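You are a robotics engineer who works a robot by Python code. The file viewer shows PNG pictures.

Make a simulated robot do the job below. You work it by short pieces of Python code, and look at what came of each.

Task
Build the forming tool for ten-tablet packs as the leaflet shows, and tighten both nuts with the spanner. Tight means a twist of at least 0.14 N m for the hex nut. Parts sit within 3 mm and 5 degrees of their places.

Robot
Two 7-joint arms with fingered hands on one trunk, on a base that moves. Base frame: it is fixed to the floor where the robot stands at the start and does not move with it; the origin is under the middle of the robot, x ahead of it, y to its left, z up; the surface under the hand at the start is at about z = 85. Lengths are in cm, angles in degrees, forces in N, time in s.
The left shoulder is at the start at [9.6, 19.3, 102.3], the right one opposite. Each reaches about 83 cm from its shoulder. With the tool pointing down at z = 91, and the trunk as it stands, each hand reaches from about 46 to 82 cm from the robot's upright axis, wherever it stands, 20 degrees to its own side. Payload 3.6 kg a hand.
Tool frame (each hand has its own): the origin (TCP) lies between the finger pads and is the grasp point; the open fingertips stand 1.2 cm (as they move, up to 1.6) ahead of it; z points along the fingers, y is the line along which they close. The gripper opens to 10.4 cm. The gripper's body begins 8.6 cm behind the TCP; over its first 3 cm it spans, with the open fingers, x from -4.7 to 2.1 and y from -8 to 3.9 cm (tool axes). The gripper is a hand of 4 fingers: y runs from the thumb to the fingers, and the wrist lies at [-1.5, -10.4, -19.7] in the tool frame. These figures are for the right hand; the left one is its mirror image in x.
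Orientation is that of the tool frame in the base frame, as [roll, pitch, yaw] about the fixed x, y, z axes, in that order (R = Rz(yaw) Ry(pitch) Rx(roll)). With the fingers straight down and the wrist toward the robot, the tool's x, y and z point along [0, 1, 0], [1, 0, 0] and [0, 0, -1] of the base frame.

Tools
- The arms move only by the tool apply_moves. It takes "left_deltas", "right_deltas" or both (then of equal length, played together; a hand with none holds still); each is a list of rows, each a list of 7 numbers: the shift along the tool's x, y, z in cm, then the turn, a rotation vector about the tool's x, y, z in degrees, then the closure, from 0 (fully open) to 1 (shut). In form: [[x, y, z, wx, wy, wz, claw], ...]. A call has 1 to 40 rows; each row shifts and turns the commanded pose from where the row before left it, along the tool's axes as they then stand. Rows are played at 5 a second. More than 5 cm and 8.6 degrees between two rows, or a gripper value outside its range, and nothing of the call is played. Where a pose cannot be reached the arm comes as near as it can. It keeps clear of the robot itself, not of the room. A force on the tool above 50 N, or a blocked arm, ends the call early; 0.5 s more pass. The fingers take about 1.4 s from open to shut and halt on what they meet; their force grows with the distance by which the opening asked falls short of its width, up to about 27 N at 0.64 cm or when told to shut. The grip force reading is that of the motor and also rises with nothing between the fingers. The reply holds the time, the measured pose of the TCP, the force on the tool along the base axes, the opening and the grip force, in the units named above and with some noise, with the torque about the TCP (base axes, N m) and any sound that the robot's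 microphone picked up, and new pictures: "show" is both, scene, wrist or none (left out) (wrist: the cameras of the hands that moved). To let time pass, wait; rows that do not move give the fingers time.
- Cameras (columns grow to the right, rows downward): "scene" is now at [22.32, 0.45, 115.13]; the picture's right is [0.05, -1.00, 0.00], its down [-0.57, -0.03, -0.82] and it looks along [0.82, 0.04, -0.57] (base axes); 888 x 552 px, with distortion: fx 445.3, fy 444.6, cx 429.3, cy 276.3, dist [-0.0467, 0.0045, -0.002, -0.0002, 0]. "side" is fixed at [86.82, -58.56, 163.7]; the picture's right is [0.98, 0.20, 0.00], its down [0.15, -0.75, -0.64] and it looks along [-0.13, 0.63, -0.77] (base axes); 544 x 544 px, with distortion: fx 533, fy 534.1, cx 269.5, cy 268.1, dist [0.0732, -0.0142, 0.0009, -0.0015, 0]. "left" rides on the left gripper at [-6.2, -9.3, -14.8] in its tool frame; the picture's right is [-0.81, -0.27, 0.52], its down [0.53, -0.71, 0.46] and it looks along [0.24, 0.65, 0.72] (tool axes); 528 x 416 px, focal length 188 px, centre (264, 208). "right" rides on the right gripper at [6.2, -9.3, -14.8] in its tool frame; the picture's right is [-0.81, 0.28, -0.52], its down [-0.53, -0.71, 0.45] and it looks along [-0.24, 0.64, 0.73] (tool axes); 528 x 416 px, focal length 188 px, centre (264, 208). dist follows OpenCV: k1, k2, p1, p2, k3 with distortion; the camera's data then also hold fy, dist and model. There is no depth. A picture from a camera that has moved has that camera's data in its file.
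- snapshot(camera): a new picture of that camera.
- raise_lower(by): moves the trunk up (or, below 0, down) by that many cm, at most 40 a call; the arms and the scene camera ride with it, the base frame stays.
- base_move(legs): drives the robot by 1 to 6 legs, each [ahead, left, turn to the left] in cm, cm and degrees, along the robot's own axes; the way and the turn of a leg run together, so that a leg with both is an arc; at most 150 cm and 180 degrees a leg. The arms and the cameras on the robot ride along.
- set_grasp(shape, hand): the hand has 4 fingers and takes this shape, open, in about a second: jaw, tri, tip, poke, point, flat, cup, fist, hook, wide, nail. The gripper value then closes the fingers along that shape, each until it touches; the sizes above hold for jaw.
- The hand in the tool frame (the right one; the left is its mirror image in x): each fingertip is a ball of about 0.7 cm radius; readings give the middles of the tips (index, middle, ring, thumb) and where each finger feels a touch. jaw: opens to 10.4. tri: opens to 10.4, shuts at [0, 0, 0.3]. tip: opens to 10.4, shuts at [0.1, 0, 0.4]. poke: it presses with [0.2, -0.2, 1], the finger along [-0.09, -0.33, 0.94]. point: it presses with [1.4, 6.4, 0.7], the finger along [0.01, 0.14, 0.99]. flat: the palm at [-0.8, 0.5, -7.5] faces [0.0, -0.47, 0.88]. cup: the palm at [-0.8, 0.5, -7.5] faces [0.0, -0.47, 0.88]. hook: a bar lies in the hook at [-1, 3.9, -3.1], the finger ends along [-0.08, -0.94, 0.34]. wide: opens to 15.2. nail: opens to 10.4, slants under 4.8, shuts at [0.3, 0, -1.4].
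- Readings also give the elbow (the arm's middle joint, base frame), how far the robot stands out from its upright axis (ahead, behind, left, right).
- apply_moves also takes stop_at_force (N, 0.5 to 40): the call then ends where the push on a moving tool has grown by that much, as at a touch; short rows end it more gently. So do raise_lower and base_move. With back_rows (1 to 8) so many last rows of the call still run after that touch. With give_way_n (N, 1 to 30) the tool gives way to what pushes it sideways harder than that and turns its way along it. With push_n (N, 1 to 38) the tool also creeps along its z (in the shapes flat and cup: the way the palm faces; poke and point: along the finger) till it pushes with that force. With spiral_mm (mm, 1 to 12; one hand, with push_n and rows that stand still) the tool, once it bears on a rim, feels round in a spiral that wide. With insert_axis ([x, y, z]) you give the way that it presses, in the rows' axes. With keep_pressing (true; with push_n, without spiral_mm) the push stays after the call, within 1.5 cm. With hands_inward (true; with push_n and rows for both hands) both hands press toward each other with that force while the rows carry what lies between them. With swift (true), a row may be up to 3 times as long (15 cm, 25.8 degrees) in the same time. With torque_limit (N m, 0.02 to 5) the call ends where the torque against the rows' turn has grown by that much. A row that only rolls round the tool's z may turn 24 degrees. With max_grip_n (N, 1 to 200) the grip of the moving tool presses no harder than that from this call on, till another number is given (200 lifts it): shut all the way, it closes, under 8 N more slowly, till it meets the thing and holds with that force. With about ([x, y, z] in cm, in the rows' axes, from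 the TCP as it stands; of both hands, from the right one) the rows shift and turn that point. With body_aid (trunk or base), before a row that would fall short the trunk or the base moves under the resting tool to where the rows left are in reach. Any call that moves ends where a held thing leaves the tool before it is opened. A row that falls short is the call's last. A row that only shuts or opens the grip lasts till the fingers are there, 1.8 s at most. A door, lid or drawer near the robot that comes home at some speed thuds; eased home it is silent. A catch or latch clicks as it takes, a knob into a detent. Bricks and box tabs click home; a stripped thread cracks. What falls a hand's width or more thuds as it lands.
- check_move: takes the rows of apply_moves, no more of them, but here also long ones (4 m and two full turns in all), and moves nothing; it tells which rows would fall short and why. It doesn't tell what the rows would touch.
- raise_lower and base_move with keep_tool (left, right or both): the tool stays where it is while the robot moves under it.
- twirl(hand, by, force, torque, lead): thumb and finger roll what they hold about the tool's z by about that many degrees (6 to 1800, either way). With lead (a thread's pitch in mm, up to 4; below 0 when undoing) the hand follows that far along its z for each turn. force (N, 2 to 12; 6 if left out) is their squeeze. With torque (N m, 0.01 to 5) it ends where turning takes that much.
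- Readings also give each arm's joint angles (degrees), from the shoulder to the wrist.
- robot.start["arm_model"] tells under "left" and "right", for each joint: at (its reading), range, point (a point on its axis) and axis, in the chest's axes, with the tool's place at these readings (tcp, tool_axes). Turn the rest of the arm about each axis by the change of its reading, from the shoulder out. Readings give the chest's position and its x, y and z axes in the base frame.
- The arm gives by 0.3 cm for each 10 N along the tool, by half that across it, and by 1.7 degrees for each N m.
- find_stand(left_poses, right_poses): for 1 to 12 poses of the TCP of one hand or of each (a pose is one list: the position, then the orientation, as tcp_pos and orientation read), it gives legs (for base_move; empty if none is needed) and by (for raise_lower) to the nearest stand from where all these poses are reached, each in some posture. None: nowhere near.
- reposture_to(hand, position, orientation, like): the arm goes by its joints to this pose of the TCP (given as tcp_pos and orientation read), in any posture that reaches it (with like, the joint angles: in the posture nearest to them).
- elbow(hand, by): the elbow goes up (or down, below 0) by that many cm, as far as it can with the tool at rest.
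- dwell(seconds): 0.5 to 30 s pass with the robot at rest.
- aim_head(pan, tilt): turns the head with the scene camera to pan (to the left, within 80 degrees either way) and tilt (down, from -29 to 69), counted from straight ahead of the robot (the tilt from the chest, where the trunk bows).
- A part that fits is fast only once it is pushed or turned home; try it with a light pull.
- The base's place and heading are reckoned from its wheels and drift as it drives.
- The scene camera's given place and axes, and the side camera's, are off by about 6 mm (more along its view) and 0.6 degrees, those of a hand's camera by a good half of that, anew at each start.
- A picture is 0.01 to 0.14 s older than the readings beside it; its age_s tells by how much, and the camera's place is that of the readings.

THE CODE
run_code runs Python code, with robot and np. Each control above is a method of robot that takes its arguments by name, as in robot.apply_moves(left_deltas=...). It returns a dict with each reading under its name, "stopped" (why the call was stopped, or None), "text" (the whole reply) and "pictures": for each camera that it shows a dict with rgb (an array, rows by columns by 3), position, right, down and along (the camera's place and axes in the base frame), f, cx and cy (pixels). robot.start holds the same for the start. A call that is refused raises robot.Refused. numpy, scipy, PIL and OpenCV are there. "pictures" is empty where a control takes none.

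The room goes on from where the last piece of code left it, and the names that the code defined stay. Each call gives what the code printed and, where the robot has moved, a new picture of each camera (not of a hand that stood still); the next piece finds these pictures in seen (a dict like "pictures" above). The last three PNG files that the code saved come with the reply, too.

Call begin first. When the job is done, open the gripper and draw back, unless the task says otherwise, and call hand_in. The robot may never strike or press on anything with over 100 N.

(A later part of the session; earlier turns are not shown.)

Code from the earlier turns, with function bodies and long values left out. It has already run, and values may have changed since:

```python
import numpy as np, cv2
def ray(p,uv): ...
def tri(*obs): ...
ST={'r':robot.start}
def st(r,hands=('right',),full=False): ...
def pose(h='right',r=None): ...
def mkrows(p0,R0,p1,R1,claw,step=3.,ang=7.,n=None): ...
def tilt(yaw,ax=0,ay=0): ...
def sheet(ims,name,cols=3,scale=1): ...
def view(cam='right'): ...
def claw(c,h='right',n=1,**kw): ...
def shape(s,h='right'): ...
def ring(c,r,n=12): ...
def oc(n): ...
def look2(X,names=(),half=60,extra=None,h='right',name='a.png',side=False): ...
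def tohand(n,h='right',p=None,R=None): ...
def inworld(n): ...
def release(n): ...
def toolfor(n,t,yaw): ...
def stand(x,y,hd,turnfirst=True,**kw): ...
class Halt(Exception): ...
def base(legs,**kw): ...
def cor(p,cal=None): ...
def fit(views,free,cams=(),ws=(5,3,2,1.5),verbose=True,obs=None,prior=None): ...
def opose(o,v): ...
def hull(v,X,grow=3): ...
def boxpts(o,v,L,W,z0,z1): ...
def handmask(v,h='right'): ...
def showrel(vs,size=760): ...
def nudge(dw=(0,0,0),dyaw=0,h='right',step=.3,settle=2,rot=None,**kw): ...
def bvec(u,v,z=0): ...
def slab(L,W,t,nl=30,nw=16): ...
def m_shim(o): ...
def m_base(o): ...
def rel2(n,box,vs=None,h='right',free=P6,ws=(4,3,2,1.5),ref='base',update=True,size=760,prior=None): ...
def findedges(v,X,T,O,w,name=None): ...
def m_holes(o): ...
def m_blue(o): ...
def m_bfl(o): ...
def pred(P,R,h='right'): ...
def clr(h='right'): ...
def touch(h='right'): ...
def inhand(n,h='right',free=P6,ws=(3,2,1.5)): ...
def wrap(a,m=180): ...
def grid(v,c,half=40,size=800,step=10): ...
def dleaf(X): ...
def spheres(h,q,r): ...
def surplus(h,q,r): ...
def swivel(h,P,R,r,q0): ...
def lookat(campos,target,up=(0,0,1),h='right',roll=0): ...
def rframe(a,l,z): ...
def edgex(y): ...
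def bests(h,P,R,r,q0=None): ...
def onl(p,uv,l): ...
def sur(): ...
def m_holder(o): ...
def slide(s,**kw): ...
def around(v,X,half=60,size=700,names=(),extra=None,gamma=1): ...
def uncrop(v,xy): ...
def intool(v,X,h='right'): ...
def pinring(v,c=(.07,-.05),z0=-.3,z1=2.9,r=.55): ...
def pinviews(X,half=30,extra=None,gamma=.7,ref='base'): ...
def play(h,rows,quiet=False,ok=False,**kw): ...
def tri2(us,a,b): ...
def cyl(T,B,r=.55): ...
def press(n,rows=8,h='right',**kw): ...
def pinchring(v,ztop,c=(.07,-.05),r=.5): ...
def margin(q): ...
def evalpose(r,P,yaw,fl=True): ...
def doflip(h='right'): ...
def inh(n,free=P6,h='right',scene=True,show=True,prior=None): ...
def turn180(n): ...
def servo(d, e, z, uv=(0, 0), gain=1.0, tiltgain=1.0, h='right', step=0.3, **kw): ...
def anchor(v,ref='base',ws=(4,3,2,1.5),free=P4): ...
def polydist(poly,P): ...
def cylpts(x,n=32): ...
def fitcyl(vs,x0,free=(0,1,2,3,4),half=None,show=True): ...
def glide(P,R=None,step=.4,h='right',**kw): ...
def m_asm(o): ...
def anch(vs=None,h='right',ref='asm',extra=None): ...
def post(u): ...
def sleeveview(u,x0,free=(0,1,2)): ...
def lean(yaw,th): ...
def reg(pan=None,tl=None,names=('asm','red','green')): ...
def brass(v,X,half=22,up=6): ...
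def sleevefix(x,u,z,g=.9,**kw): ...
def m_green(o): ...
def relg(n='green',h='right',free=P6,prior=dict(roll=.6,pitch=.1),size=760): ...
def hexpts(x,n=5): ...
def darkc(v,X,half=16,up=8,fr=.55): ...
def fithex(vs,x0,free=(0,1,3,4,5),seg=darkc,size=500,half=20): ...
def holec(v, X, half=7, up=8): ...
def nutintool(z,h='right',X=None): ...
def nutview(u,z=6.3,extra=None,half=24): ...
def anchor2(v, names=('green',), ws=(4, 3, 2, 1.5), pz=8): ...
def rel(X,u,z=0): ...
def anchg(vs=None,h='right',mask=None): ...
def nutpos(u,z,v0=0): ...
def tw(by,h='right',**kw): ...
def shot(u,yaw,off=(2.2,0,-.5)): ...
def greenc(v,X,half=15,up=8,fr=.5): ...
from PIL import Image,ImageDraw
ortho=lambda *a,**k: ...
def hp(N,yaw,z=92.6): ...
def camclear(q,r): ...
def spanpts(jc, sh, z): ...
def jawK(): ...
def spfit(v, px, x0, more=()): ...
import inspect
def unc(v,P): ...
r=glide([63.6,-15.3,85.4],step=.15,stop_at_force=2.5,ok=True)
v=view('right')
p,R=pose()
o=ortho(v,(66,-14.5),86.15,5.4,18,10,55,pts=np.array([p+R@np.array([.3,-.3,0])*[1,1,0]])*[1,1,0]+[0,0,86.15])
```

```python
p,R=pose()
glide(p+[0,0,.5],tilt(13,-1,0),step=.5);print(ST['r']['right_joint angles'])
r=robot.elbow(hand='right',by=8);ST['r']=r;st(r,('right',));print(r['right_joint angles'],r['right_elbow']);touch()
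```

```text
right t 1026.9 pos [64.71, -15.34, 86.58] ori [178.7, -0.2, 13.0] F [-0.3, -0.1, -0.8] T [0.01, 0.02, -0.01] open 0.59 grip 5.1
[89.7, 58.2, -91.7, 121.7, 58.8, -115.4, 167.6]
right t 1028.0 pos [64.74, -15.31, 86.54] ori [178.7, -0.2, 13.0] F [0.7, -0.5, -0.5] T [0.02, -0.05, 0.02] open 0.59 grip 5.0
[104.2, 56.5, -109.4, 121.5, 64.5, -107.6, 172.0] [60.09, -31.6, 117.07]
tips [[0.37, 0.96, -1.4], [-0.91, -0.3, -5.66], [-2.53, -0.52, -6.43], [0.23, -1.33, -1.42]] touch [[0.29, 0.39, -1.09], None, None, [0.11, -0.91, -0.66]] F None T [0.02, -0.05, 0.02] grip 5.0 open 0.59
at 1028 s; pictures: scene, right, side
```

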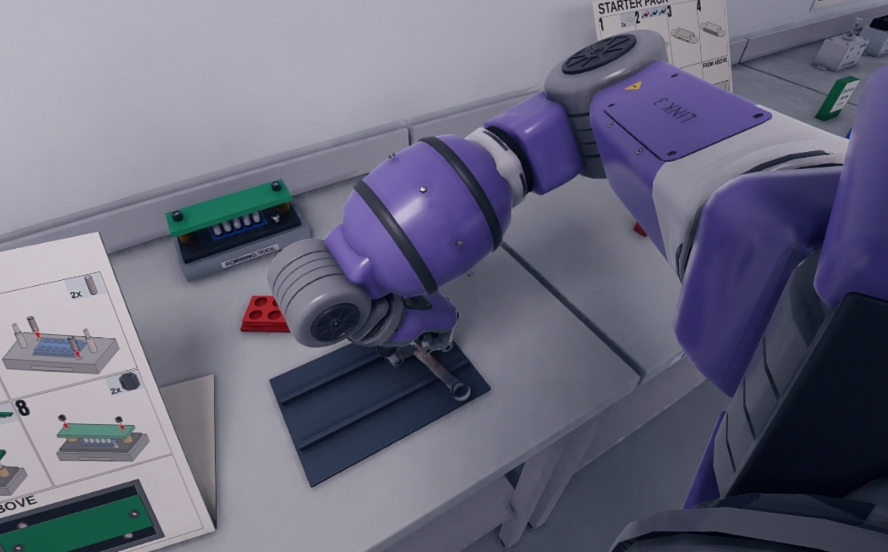

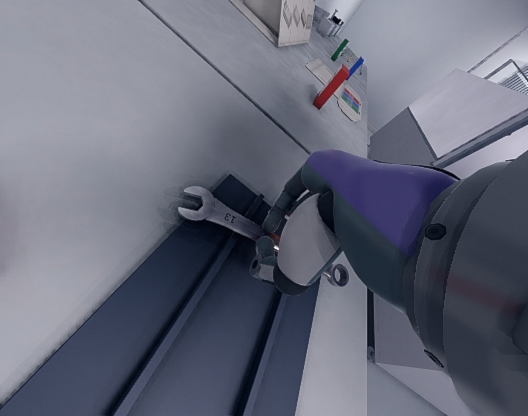

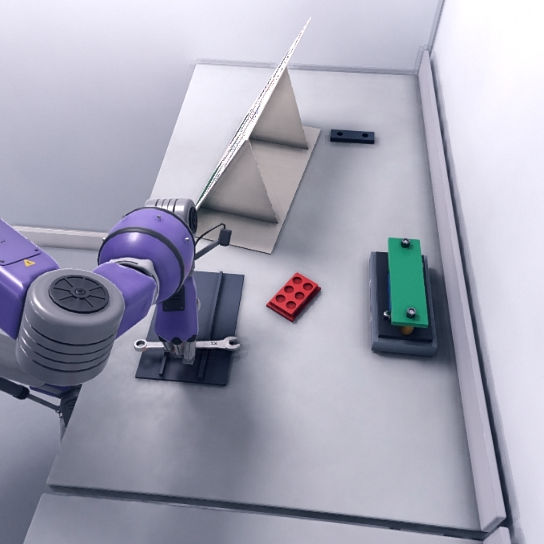

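```python
r=robot.base_move(legs=[[-6,0,0]],keep_tool='right');ST['r']=r;st(r,('right',));print(r['stopped'],r['right_joint angles'],r['robot x, y, heading']);touch()
glide([63.4,-15.3,86.6],tilt(9,-1,0),step=.4);print(ST['r']['right_joint angles'])
v=view('right');p,R=pose()
o=ortho(v,(66,-14.5),86.15,5.4,18,10,55,pts=np.array([p+R@np.array([.3,-.3,0])*[1,1,0]])*[1,1,0]+[0,0,86.15])
Image.fromarray(o).save('a.png')
```

```text
right t 1030.0 pos [64.76, -15.36, 86.55] ori [178.7, -0.1, 13.0] F [0.6, 0.3, -1.0] T [-0.03, -0.01, 0.02] open 0.59 grip 4.7
None [105.5, 50.5, -107.7, 108.0, 65.7, -105.5, 163.8] [13.51, -5.82, 25.3]
tips [[0.37, 0.96, -1.4], [-0.91, -0.3, -5.66], [-2.53, -0.52, -6.43], [0.23, -1.33, -1.42]] touch [[0.34, 0.43, -1.04], None, None, [0.12, -0.9, -0.67]] F None T [-0.03, -0.01, 0.02] grip 4.7 open 0.59
right t 1031.3 pos [63.36, -15.34, 86.8] ori [178.9, -0.1, 9.0] F [-0.4, -0.3, 0.0] T [-0.01, 0.0, 0.0] open 0.59 grip 4.5
[104.5, 50.4, -106.5, 109.0, 68.2, -107.0, 168.6]
at 1031 s; pictures: scene, right, left, side, a.png
```

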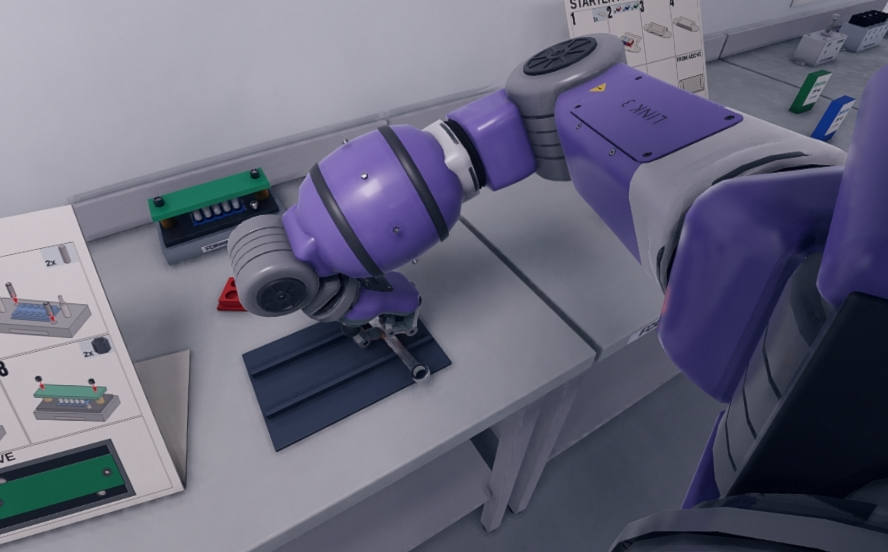

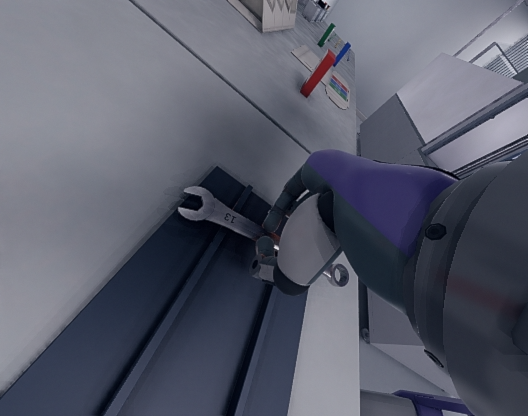

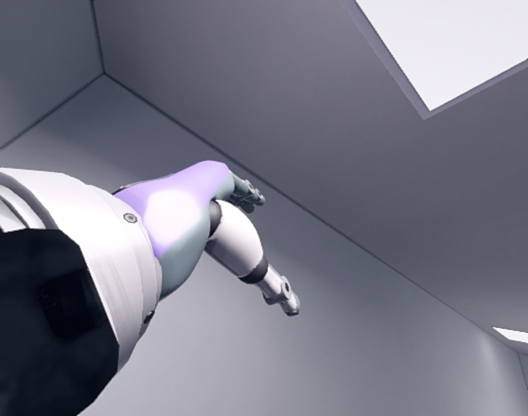

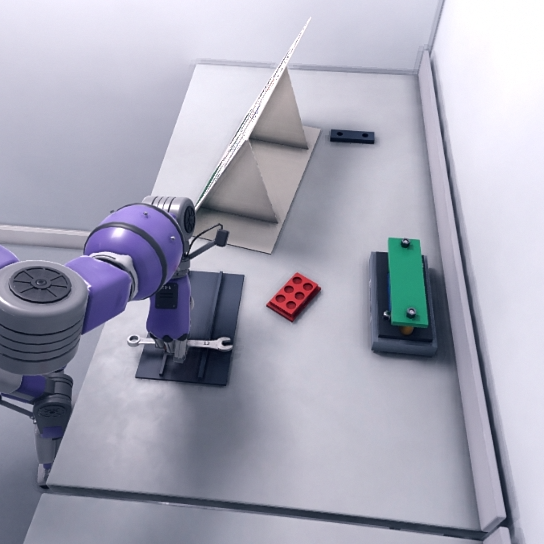

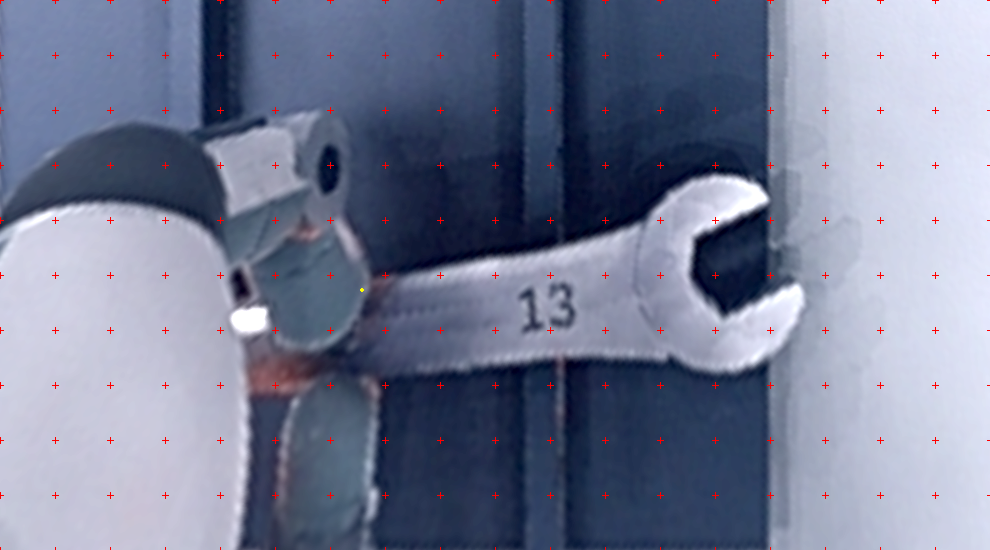

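```python
r=glide([63.4,-15.3,85.2],step=.15,stop_at_force=2.5,ok=True);touch();zrib=pose()[0][2]
claw(.88,n=1);claw(.72,n=2);touch()
nudge((0,0,4),step=.8)
v=view('right');p,R=pose()
o=ortho(v,(66,-14.5),86.5,5.4,18,10,55)
Image.fromarray(o).save('a.png')
```

```text
STOPPED: stopped in row 7 (right hand): the force on the tool changed by as much as was asked; the commanded pose now lies on the row's line, as far along as the tool got
right t 1033.3 pos [63.3, -15.19, 85.89] ori [178.9, -0.1, 9.0] F [-0.4, 1.1, -0.1] T [-0.01, -0.01, 0.03] open 0.64 grip 5.2
tips [[0.38, 1.02, -1.42], [-0.91, -0.3, -5.66], [-2.53, -0.52, -6.43], [0.23, -1.33, -1.42]] touch [[0.28, 0.54, -1.11], None, None, [0.14, -0.83, -0.87]] F None T [-0.01, -0.01, 0.03] grip 5.2 open 0.64
right t 1034.4 pos [63.3, -15.2, 85.89] ori [178.9, 0.0, 9.0] F [0.4, -0.7, -0.7] T [0.0, -0.04, 0.0] open 1.25 grip 0.1
right t 1035.3 pos [63.3, -15.19, 85.89] ori [178.9, 0.0, 9.0] F [-0.1, -0.1, -0.8] T [-0.01, 0.0, -0.02] open 2.97 grip 0.1
tips [[0.19, 2.14, -1.41], [-0.87, -0.4, -4.8], [-2.54, -0.71, -5.59], [0.35, -2.28, -1.53]] touch None F [-0.04, 0.05, 0.2] T [-0.01, 0.0, -0.02] grip 0.1 open 2.97
right t 1036.9 pos [63.29, -15.13, 89.87] ori [178.9, 0.0, 9.0] F [0.2, -1.1, 0.0] T [-0.04, -0.01, 0.02] open 2.97 grip 0.0
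at 1037 s; pictures: scene, right, side, a.png
```

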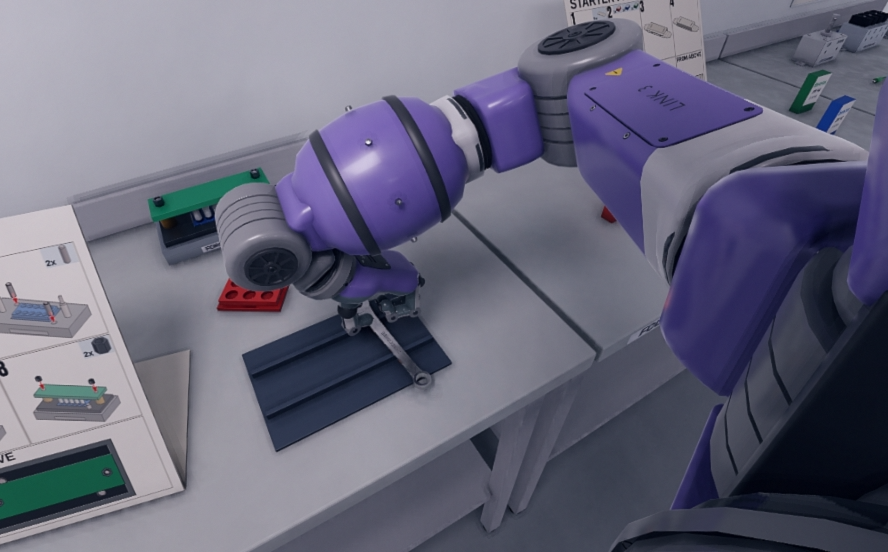

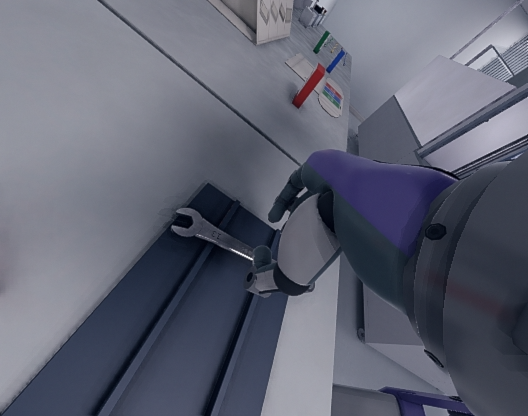

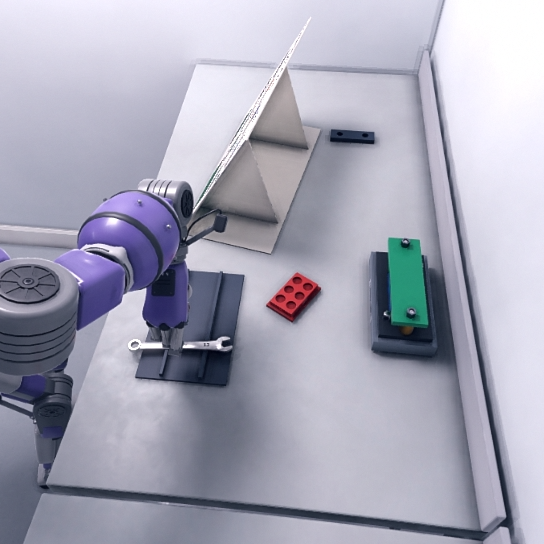

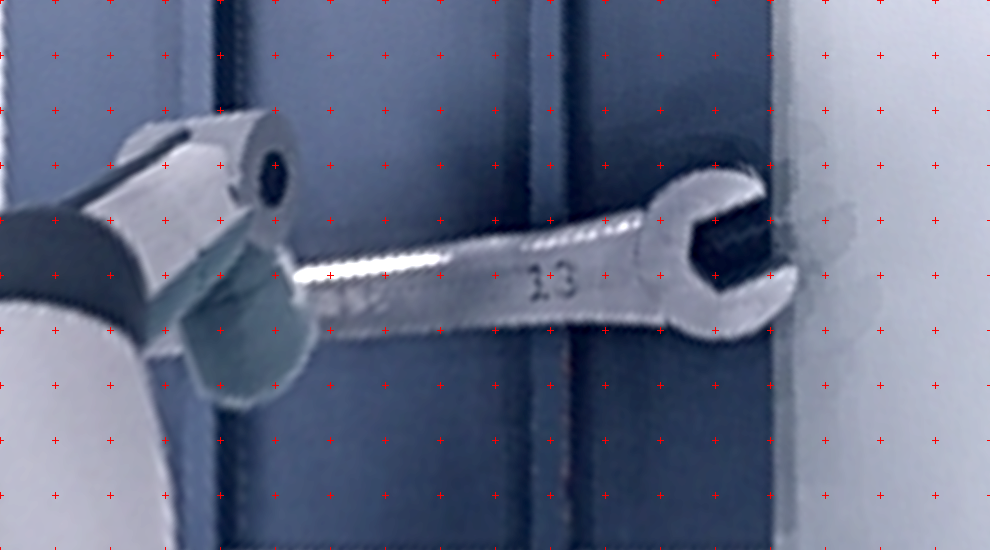

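```python
v1=view('right');a1=around(v1,np.array([70.2,-13.8,86.9]),half=25,size=750,extra=np.zeros((0,3))+0 if 0 else np.array([[70.2,-13.8,86.9]]))
shape('tri');claw(.68,n=2,max_grip_n=12)
glide([67.5,-22.5,90],tilt(12,0,0),step=1)
v2=view('right');a2=around(v2,np.array([70.2,-13.8,86.9]),half=25,size=750)
sheet([a1,a2],'a.png',2)
```

```text
right t 1039.9 pos [63.28, -15.12, 89.86] ori [178.9, 0.0, 9.0] F [-0.1, 0.7, -1.1] T [0.02, 0.01, 0.0] open 3.29 grip 0.1
right t 1042.3 pos [67.53, -22.67, 89.97] ori [-179.6, -0.1, 12.2] F [0.3, -1.1, -0.8] T [-0.02, -0.02, 0.02] open 3.31 grip 0.0
at 1042 s; pictures: scene, right, side, a.png
```

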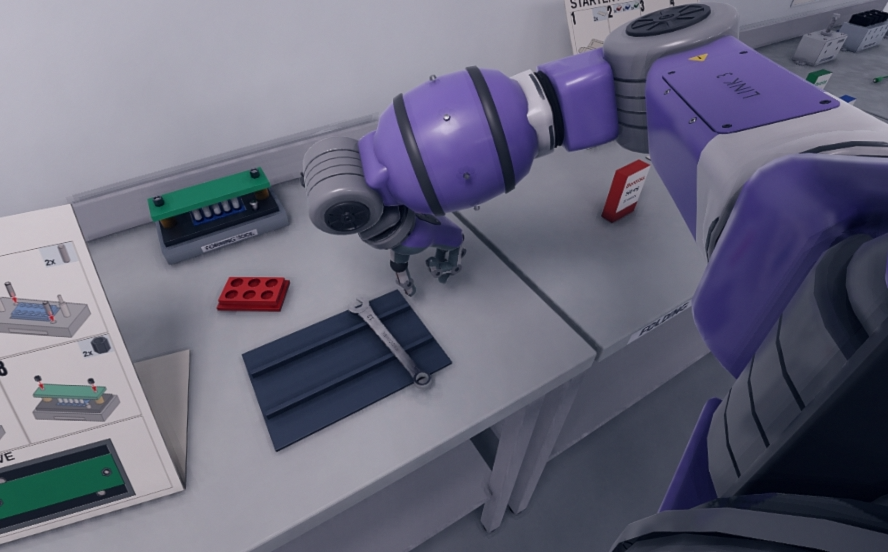

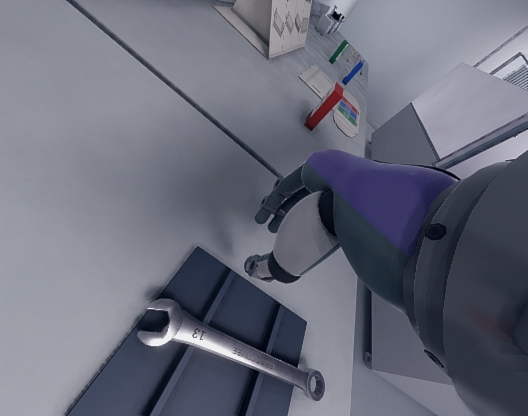

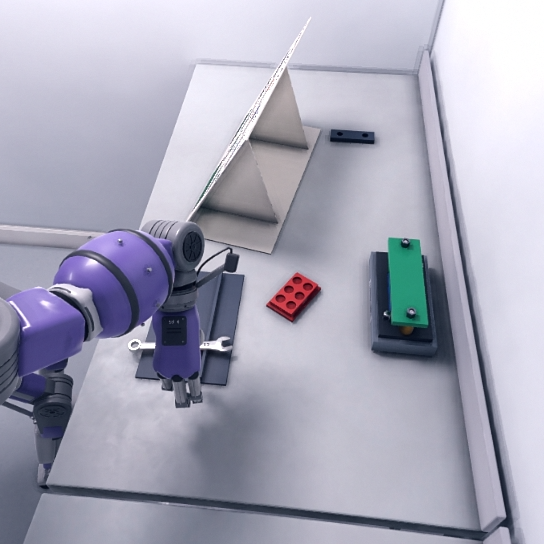

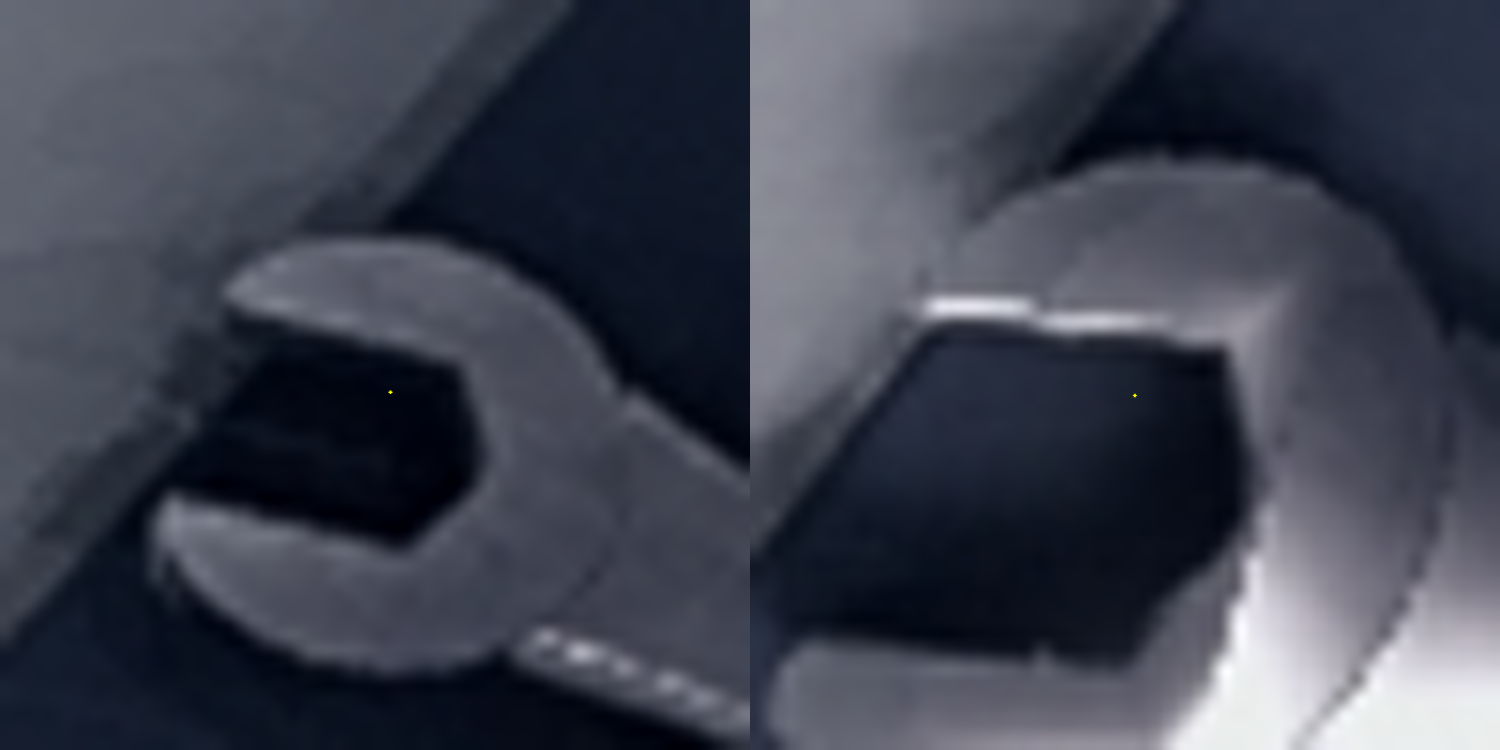

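```python
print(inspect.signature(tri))
A=unc(v1,[[405,547],[488,463],[459,360],[225,297]]);Bq=unc(v2,[[385,667],[505,490],[478,347],[165,320]])
def tri2(pairs):
    M=np.zeros((3,3));b=np.zeros(3)
    for w,q in pairs:
        o,d=ray(cor(w),q);d=d/np.linalg.norm(d);Pm=np.eye(3)-np.outer(d,d);M+=Pm;b+=Pm@o
    return np.linalg.solve(M,b)
for a_,b_ in zip(A,Bq): print(tri2([(v1,a_),(v2,b_)]))
o1=ortho(v1,(63.3,-15.1),86.8,13,19,5,70);o2=ortho(v2,(63.3,-15.1),86.8,13,19,5,70)
sheet([o1,o2],'a.png',1)
```

```text
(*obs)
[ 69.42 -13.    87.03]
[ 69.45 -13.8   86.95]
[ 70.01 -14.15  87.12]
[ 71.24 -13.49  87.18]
at 1042 s; pictures: a.png
```

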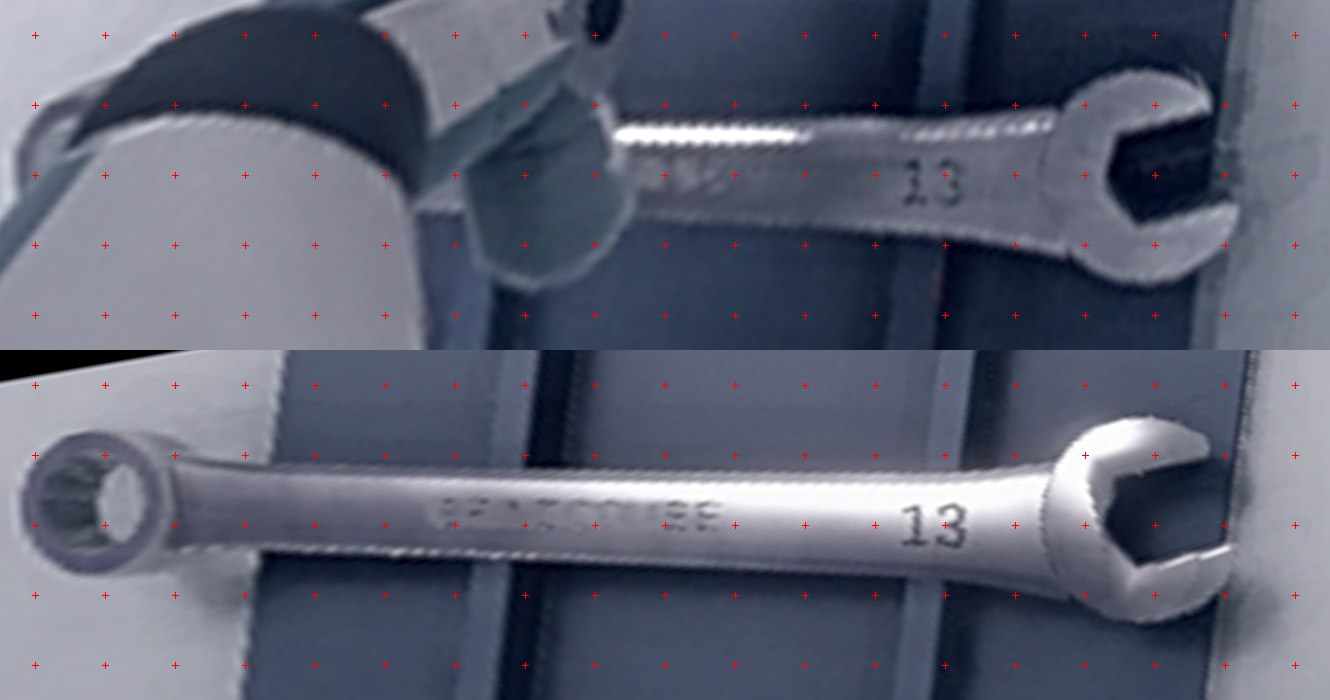

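```python
G4=np.array([63.38,-14.98]);Rg=tilt(11,-1,0)
glide(np.r_[G4,89.8],Rg,step=1)
r=glide(np.r_[G4,86.95],Rg,step=.3,stop_at_force=3,ok=True);touch();print(ST['r']['right_joint angles'])
v=view('right');p,R=pose()
o=ortho(v,G4+[2,.39],87.0,11,14,8,70,pts=np.array([p+R@np.array(t) for t in np.array(ST['r']['right_fingertips'])[[0,1,3]]]))
Image.fromarray(o).save('a.png')
```

```text
right t 1044.6 pos [63.33, -14.98, 89.64] ori [178.9, 0.2, 10.9] F [0.9, -0.2, -0.5] T [0.01, 0.02, 0.0] open 3.31 grip 0.0
right t 1047.0 pos [63.3, -14.85, 87.18] ori [178.9, 0.2, 10.9] F [0.2, -0.5, 0.5] T [-0.04, -0.01, -0.01] open 3.31 grip 0.0
tips [[0.9, 2.45, 0.45], [-0.86, 2.38, 0.43], [-2.54, -0.71, -5.59], [0.01, -2.5, 0.23]] touch None F [0.04, -0.2, 0.09] T [-0.04, -0.01, -0.01] grip 0.0 open 3.31
[103.4, 50.5, -104.8, 109.4, 67.0, -108.2, 166.5]
at 1047 s; pictures: scene, right, side, a.png
```

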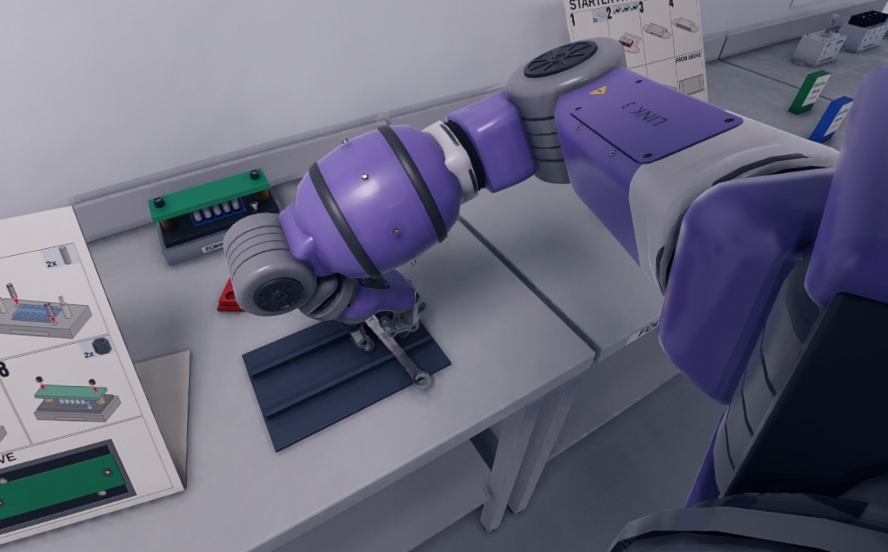

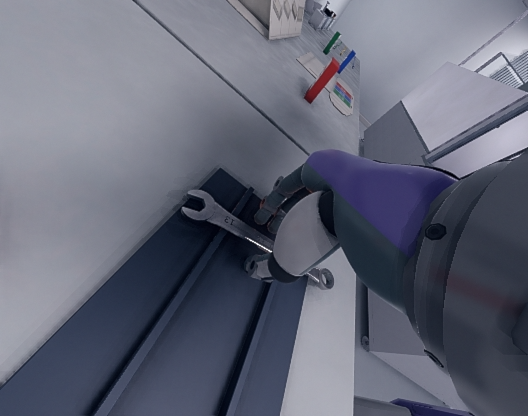

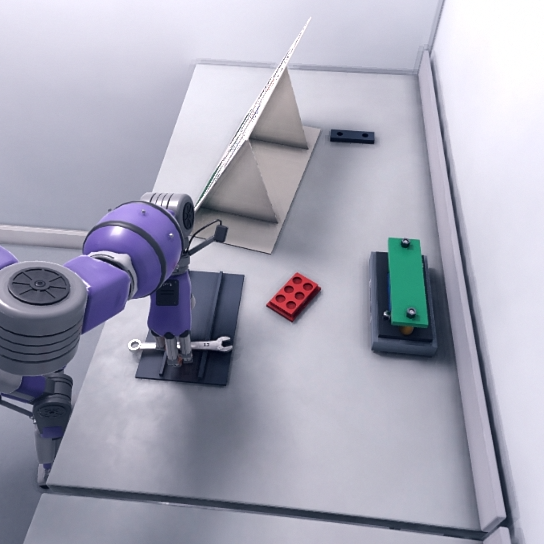

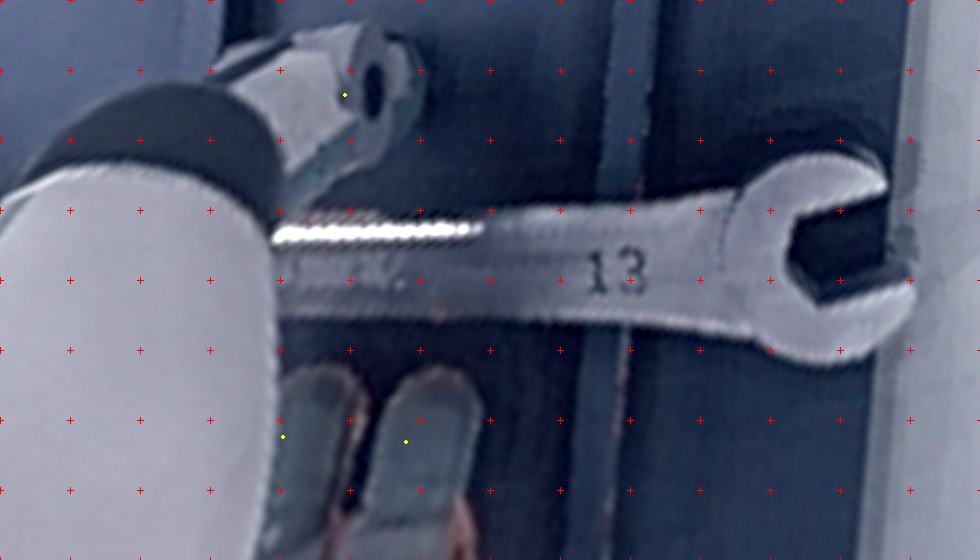

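```python
nudge((0,0.05,-.3),step=.15,stop_at_force=3,ok=True)
claw(.82,n=2,max_grip_n=6);touch()
claw(1,n=4,max_grip_n=6);touch()
claw(1,n=3,max_grip_n=12);touch()
v=view('right');p,R=pose()
o=ortho(v,G4+[2,.39],87.0,11,14,8,70,pts=np.array([p+R@np.array(t) for t in np.array(ST['r']['right_fingertips'])[[0,1,3]]]))
Image.fromarray(o).save('a.png')
```

```text
right t 1048.2 pos [63.46, -14.91, 86.82] ori [178.9, 0.2, 10.9] F [0.2, -0.1, -0.1] T [0.0, 0.02, -0.02] open 3.31 grip 0.0
right t 1049.5 pos [63.46, -14.91, 86.83] ori [178.9, 0.2, 10.9] F [-0.4, 0.4, -0.1] T [-0.02, -0.01, -0.02] open 2.02 grip 0.0
tips [[0.81, 1.7, 0.43], [-0.91, 1.7, 0.34], [-2.46, -0.69, -5.52], [0.01, -1.73, 0.3]] touch None F [0.03, -0.07, -0.04] T [-0.02, -0.01, -0.02] grip 0.0 open 2.02
right t 1051.4 pos [63.46, -14.91, 86.8] ori [178.9, 0.2, 10.9] F [0.3, 0.5, -0.5] T [-0.02, -0.01, 0.06] open 0.84 grip 6.2
tips [[0.79, 0.7, 0.22], [-0.92, 0.88, 0.21], [-2.46, -0.57, -6.37], [0.1, -0.72, 0.18]] touch [[0.85, 0.56, -0.5], [-0.97, 0.33, -0.24], None, [0.07, -0.02, -0.21]] F [-0.05, 0.1, 0.11] T [-0.02, -0.01, 0.06] grip 6.2 open 0.84
right t 1052.5 pos [63.46, -14.91, 86.8] ori [178.9, 0.2, 10.9] F [0.5, -0.3, -0.2] T [-0.01, 0.0, 0.02] open 0.35 grip 11.7
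tips [[0.75, 0.51, 0.21], [-0.83, 0.48, 0.18], [-2.47, -0.32, -6.44], [0.0, -0.18, 0.03]] touch None F [-0.15, 0.09, 0.2] T [-0.01, 0.0, 0.02] grip 11.7 open 0.35
at 1052 s; pictures: scene, right, side, a.png
```

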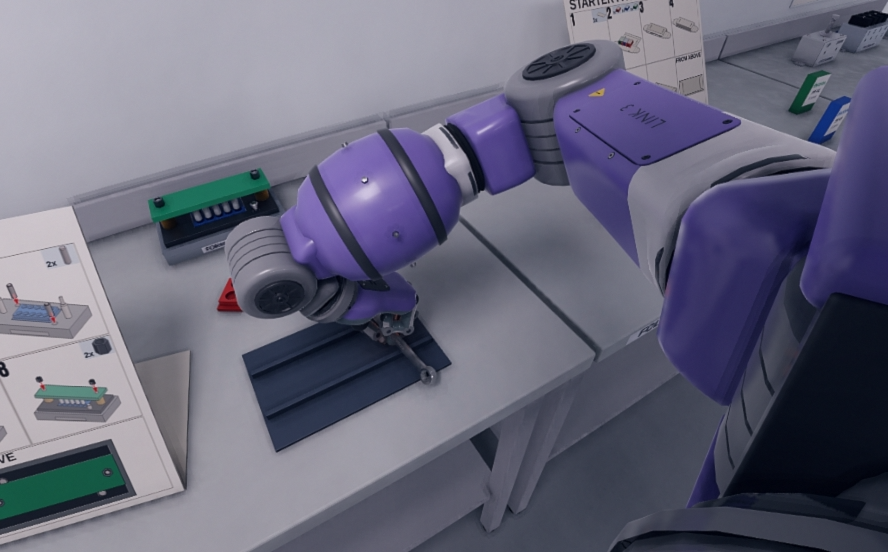

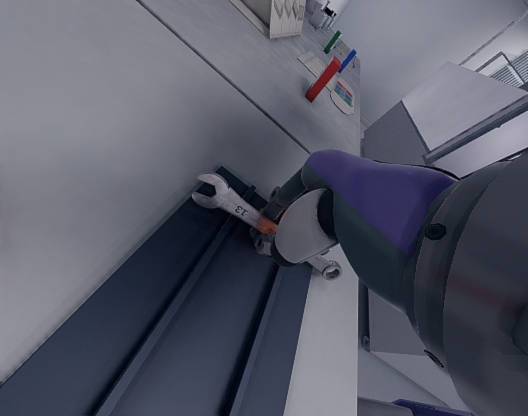

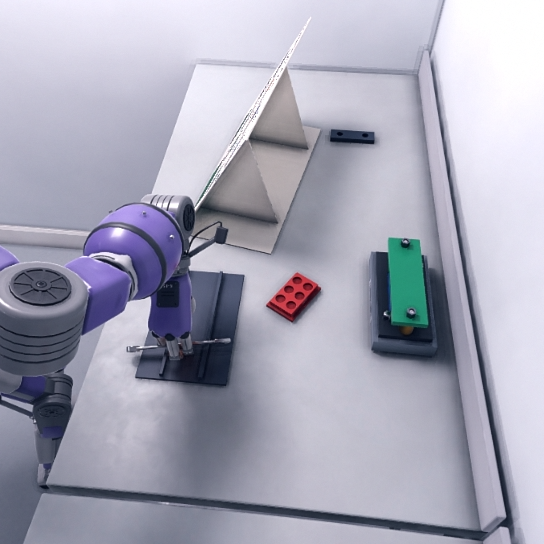

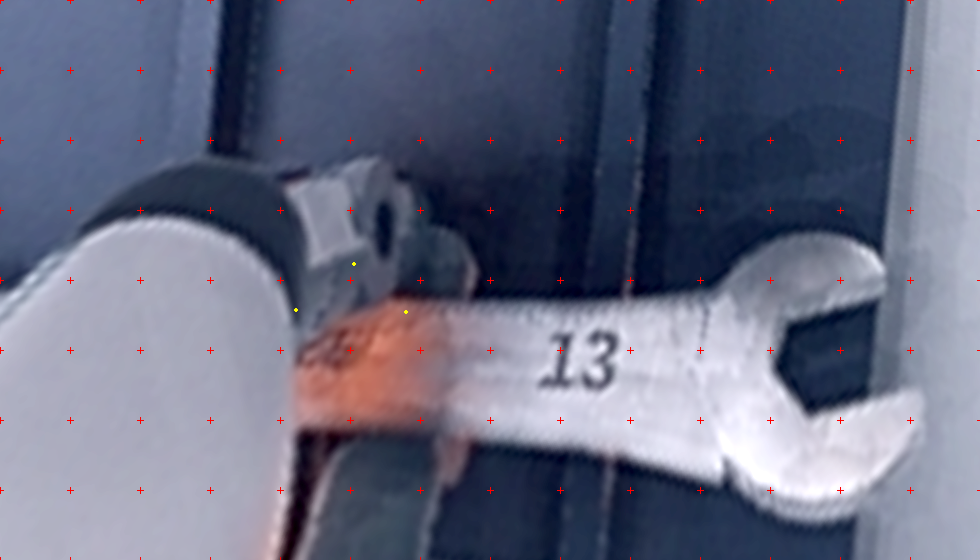

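```python
claw(.93,n=2);touch()
claw(.88,n=2);touch()
claw(.83,n=2);touch()
claw(.70,n=2);touch()
v=view('right');p,R=pose()
o=ortho(v,G4+[2,.39],87.0,11,14,8,70,pts=np.array([p+R@np.array(t) for t in np.array(ST['r']['right_fingertips'])[[0,1,3]]]))
Image.fromarray(o).save('a.png')
```

```text
right t 1053.1 pos [63.46, -14.91, 86.8] ori [178.9, 0.2, 10.9] F [-0.2, -0.1, -1.1] T [-0.02, -0.01, -0.03] open 0.52 grip 0.0
tips [[0.8, 0.72, 0.27], [-0.91, 0.69, 0.06], [-2.47, -0.32, -6.44], [-0.02, -0.4, 0.1]] touch None F [-0.24, 0.41, -0.58] T [-0.02, -0.01, -0.03] grip 0.0 open 0.52
right t 1054.2 pos [63.46, -14.91, 86.81] ori [178.9, 0.2, 10.9] F [-0.6, 0.2, -0.4] T [0.03, 0.03, 0.03] open 1.31 grip 0.2
tips [[0.77, 0.97, 0.31], [-0.97, 1.07, 0.18], [-2.47, -0.32, -6.44], [-0.05, -0.84, 0.03]] touch [[0.88, 0.38, -0.08], [-0.85, 0.46, -0.09], None, [0.03, 0.05, 0.02]] F [0.03, 0.1, -0.8] T [0.03, 0.03, 0.03] grip 0.2 open 1.31
right t 1055.3 pos [63.46, -14.91, 86.83] ori [178.9, 0.2, 10.9] F [-0.3, 0.8, 0.2] T [0.01, 0.0, 0.01] open 1.79 grip 0.0
tips [[0.86, 1.6, 0.44], [-0.92, 1.56, 0.46], [-2.53, -0.67, -5.65], [0.07, -1.8, 0.43]] touch None F [0.28, -0.24, -0.08] T [0.01, 0.0, 0.01] grip 0.0 open 1.79
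right t 1056.3 pos [63.46, -14.91, 86.83] ori [178.9, 0.2, 10.9] F [-0.9, 0.9, 0.0] T [0.01, 0.02, 0.03] open 3.06 grip 0.1
tips [[0.77, 2.33, 0.41], [-0.87, 2.3, 0.38], [-2.45, -0.67, -5.56], [-0.06, -2.46, 0.29]] touch None F [0.02, 0.05, -0.1] T [0.01, 0.02, 0.03] grip 0.1 open 3.06
at 1056 s; pictures: scene, right, side, a.png
```

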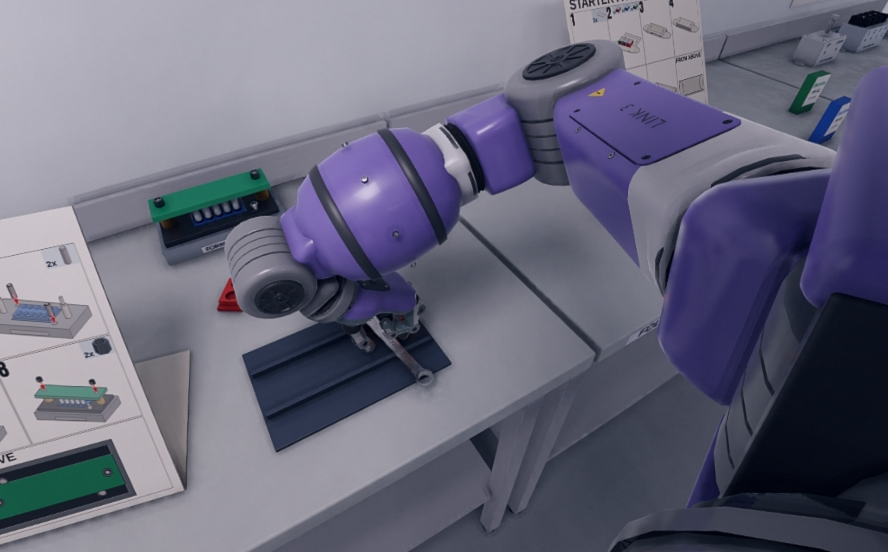

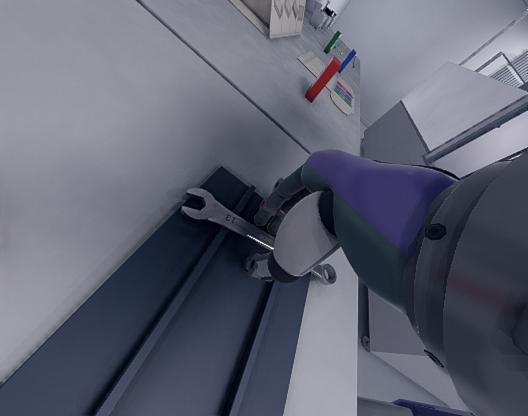

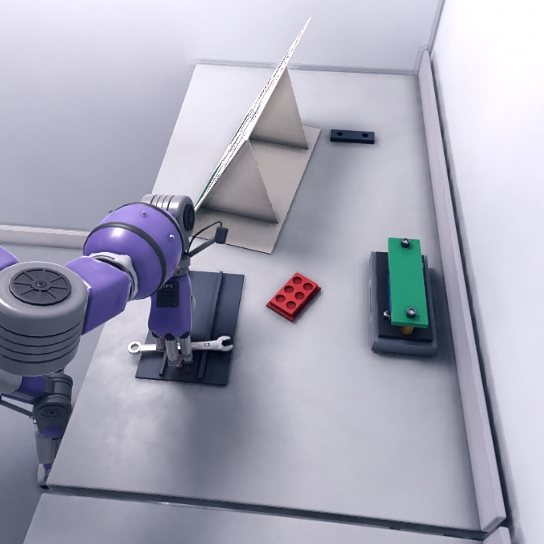

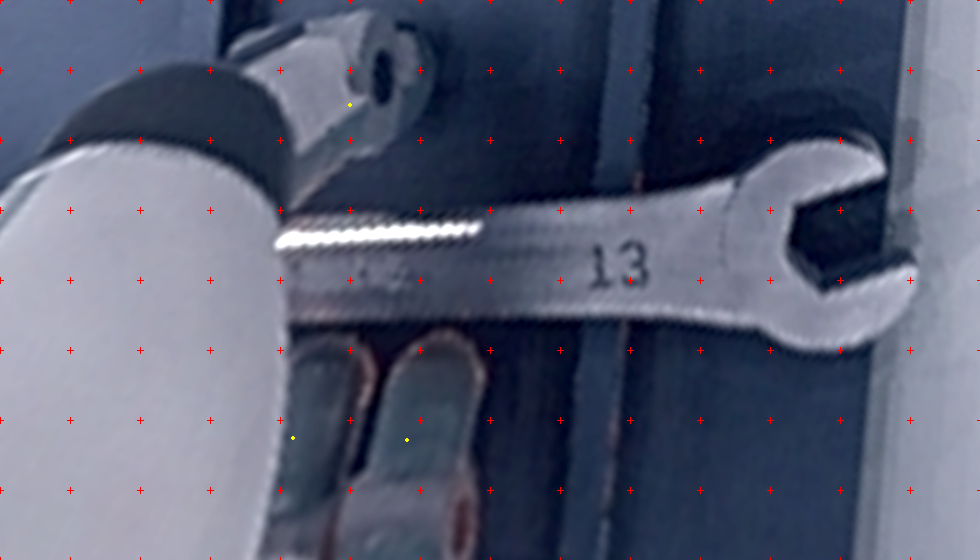

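```python
nudge((0,0,2.2),step=.5)
Rg=tilt(13,-1,0)
G4=np.array([63.45,-14.88]);n4=np.array([-np.sin(np.radians(13)),np.cos(np.radians(13))])
glide(np.r_[G4+n4*2.2,88.9],Rg,step=.5)
r=glide(np.r_[G4+n4*2.2,87.7],Rg,step=.1,stop_at_force=2.5,ok=True);touch()
press(2.5,rows=5);p,R=pose()
for t in ST['r']['right_touch'] or []:
    if t is not None: print(p+R@np.array(t))
for t in ST['r']['right_fingertips']: print('tip',p+R@np.array(t))
```

```text
right t 1057.8 pos [63.45, -14.89, 88.97] ori [178.5, -0.3, 11.0] F [1.1, 0.2, 0.0] T [-0.03, 0.0, 0.0] open 3.06 grip 0.0
right t 1059.3 pos [62.99, -12.64, 88.94] ori [179.1, 0.0, 12.5] F [0.1, 0.2, -1.0] T [-0.01, -0.01, -0.01] open 3.06 grip 0.1
STOPPED: stopped in row 12 (right hand): the force on the tool changed by as much as was asked; the commanded pose now lies on the row's line, as far along as the tool got
right t 1062.1 pos [62.95, -12.75, 88.17] ori [179.1, 0.0, 13.0] F [1.0, 0.6, -0.7] T [-0.02, -0.05, -0.01] open 3.29 grip 0.1
tips [[0.93, 2.25, 0.26], [-0.87, 2.3, 0.38], [-2.45, -0.67, -5.56], [-0.06, -2.46, 0.29]] touch None F None T [-0.02, -0.05, -0.01] grip 0.1 open 3.29
right t 1063.5 pos [63.0, -12.77, 88.15] ori [179.0, -0.1, 13.0] F [1.9, 0.4, 3.6] T [-0.06, -0.07, 0.02] open 3.19 grip 0.1
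tips [[0.89, 2.21, 0.43], [-0.87, 2.3, 0.38], [-2.45, -0.67, -5.56], [-0.06, -2.46, 0.29]] touch [[1.11, 2.32, 1.21], None, None, None] F [0.17, -0.23, 1.83] T [-0.06, -0.07, 0.02] grip 0.1 open 3.19
[ 64.61 -14.8   86.98]
tip [ 64.37 -14.73  87.76]
tip [ 62.67 -15.21  87.81]
tip [ 60.43 -12.58  93.69]
tip [ 62.39 -10.39  87.82]
at 1064 s; pictures: scene, right, side
```

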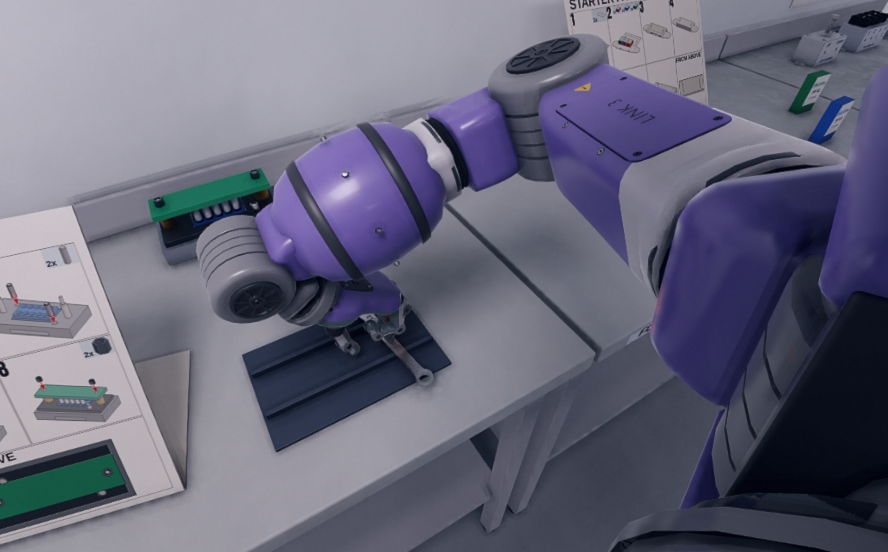

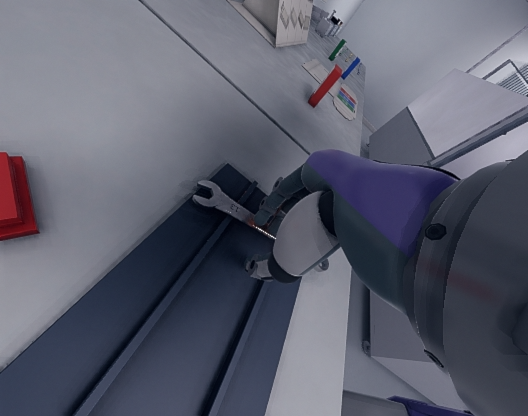

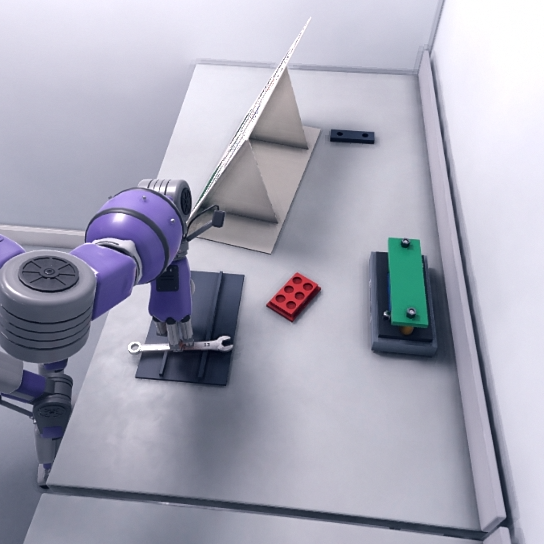

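```python
nudge((0,0,.8),step=.4)
glide(np.r_[G4,88.9],Rg,step=.5)
glide(np.r_[G4,87.25],Rg,step=.3,stop_at_force=3,ok=True)
for _ in range(2):
    p,R=pose();d=np.r_[G4,87.22]-p
    if abs(d[2])>.05: nudge(d*[0,0,1],step=.1)
claw(.81,n=2,max_grip_n=4);touch()
v=view('right');p,R=pose()
o=ortho(v,G4+[2,.45],87.0,13,14,8,70,pts=np.array([p+R@np.array(t) for t in np.array(ST['r']['right_fingertips'])[[0,1,3]]]))
Image.fromarray(o).save('a.png')
```

```text
right t 1064.4 pos [62.93, -13.0, 88.73] ori [179.1, 0.0, 13.0] F [-0.3, -0.5, 0.1] T [0.02, -0.03, 0.02] open 3.09 grip 0.2
right t 1065.7 pos [63.6, -14.75, 88.76] ori [179.2, 0.0, 13.0] F [-0.1, 0.3, 0.6] T [0.0, 0.03, -0.02] open 3.09 grip 0.1
right t 1067.5 pos [63.48, -15.02, 87.44] ori [179.1, 0.0, 13.0] F [0.4, 0.2, -0.1] T [-0.01, -0.03, 0.03] open 3.09 grip 0.0
right t 1068.6 pos [63.28, -14.91, 87.25] ori [179.1, 0.0, 13.0] F [-0.7, 0.0, 0.0] T [0.0, -0.01, -0.03] open 3.09 grip 0.0
right t 1069.9 pos [63.29, -14.91, 87.26] ori [179.1, 0.0, 13.0] F [0.6, -0.4, 0.2] T [0.0, -0.03, 0.0] open 1.89 grip 0.0
tips [[0.9, 1.73, 0.35], [-0.93, 1.71, 0.44], [-2.45, -0.67, -5.56], [0.0, -1.8, 0.35]] touch None F [0.05, 0.17, 0.06] T [0.0, -0.03, 0.0] grip 0.0 open 1.89
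at 1070 s; pictures: scene, right, side, a.png
```

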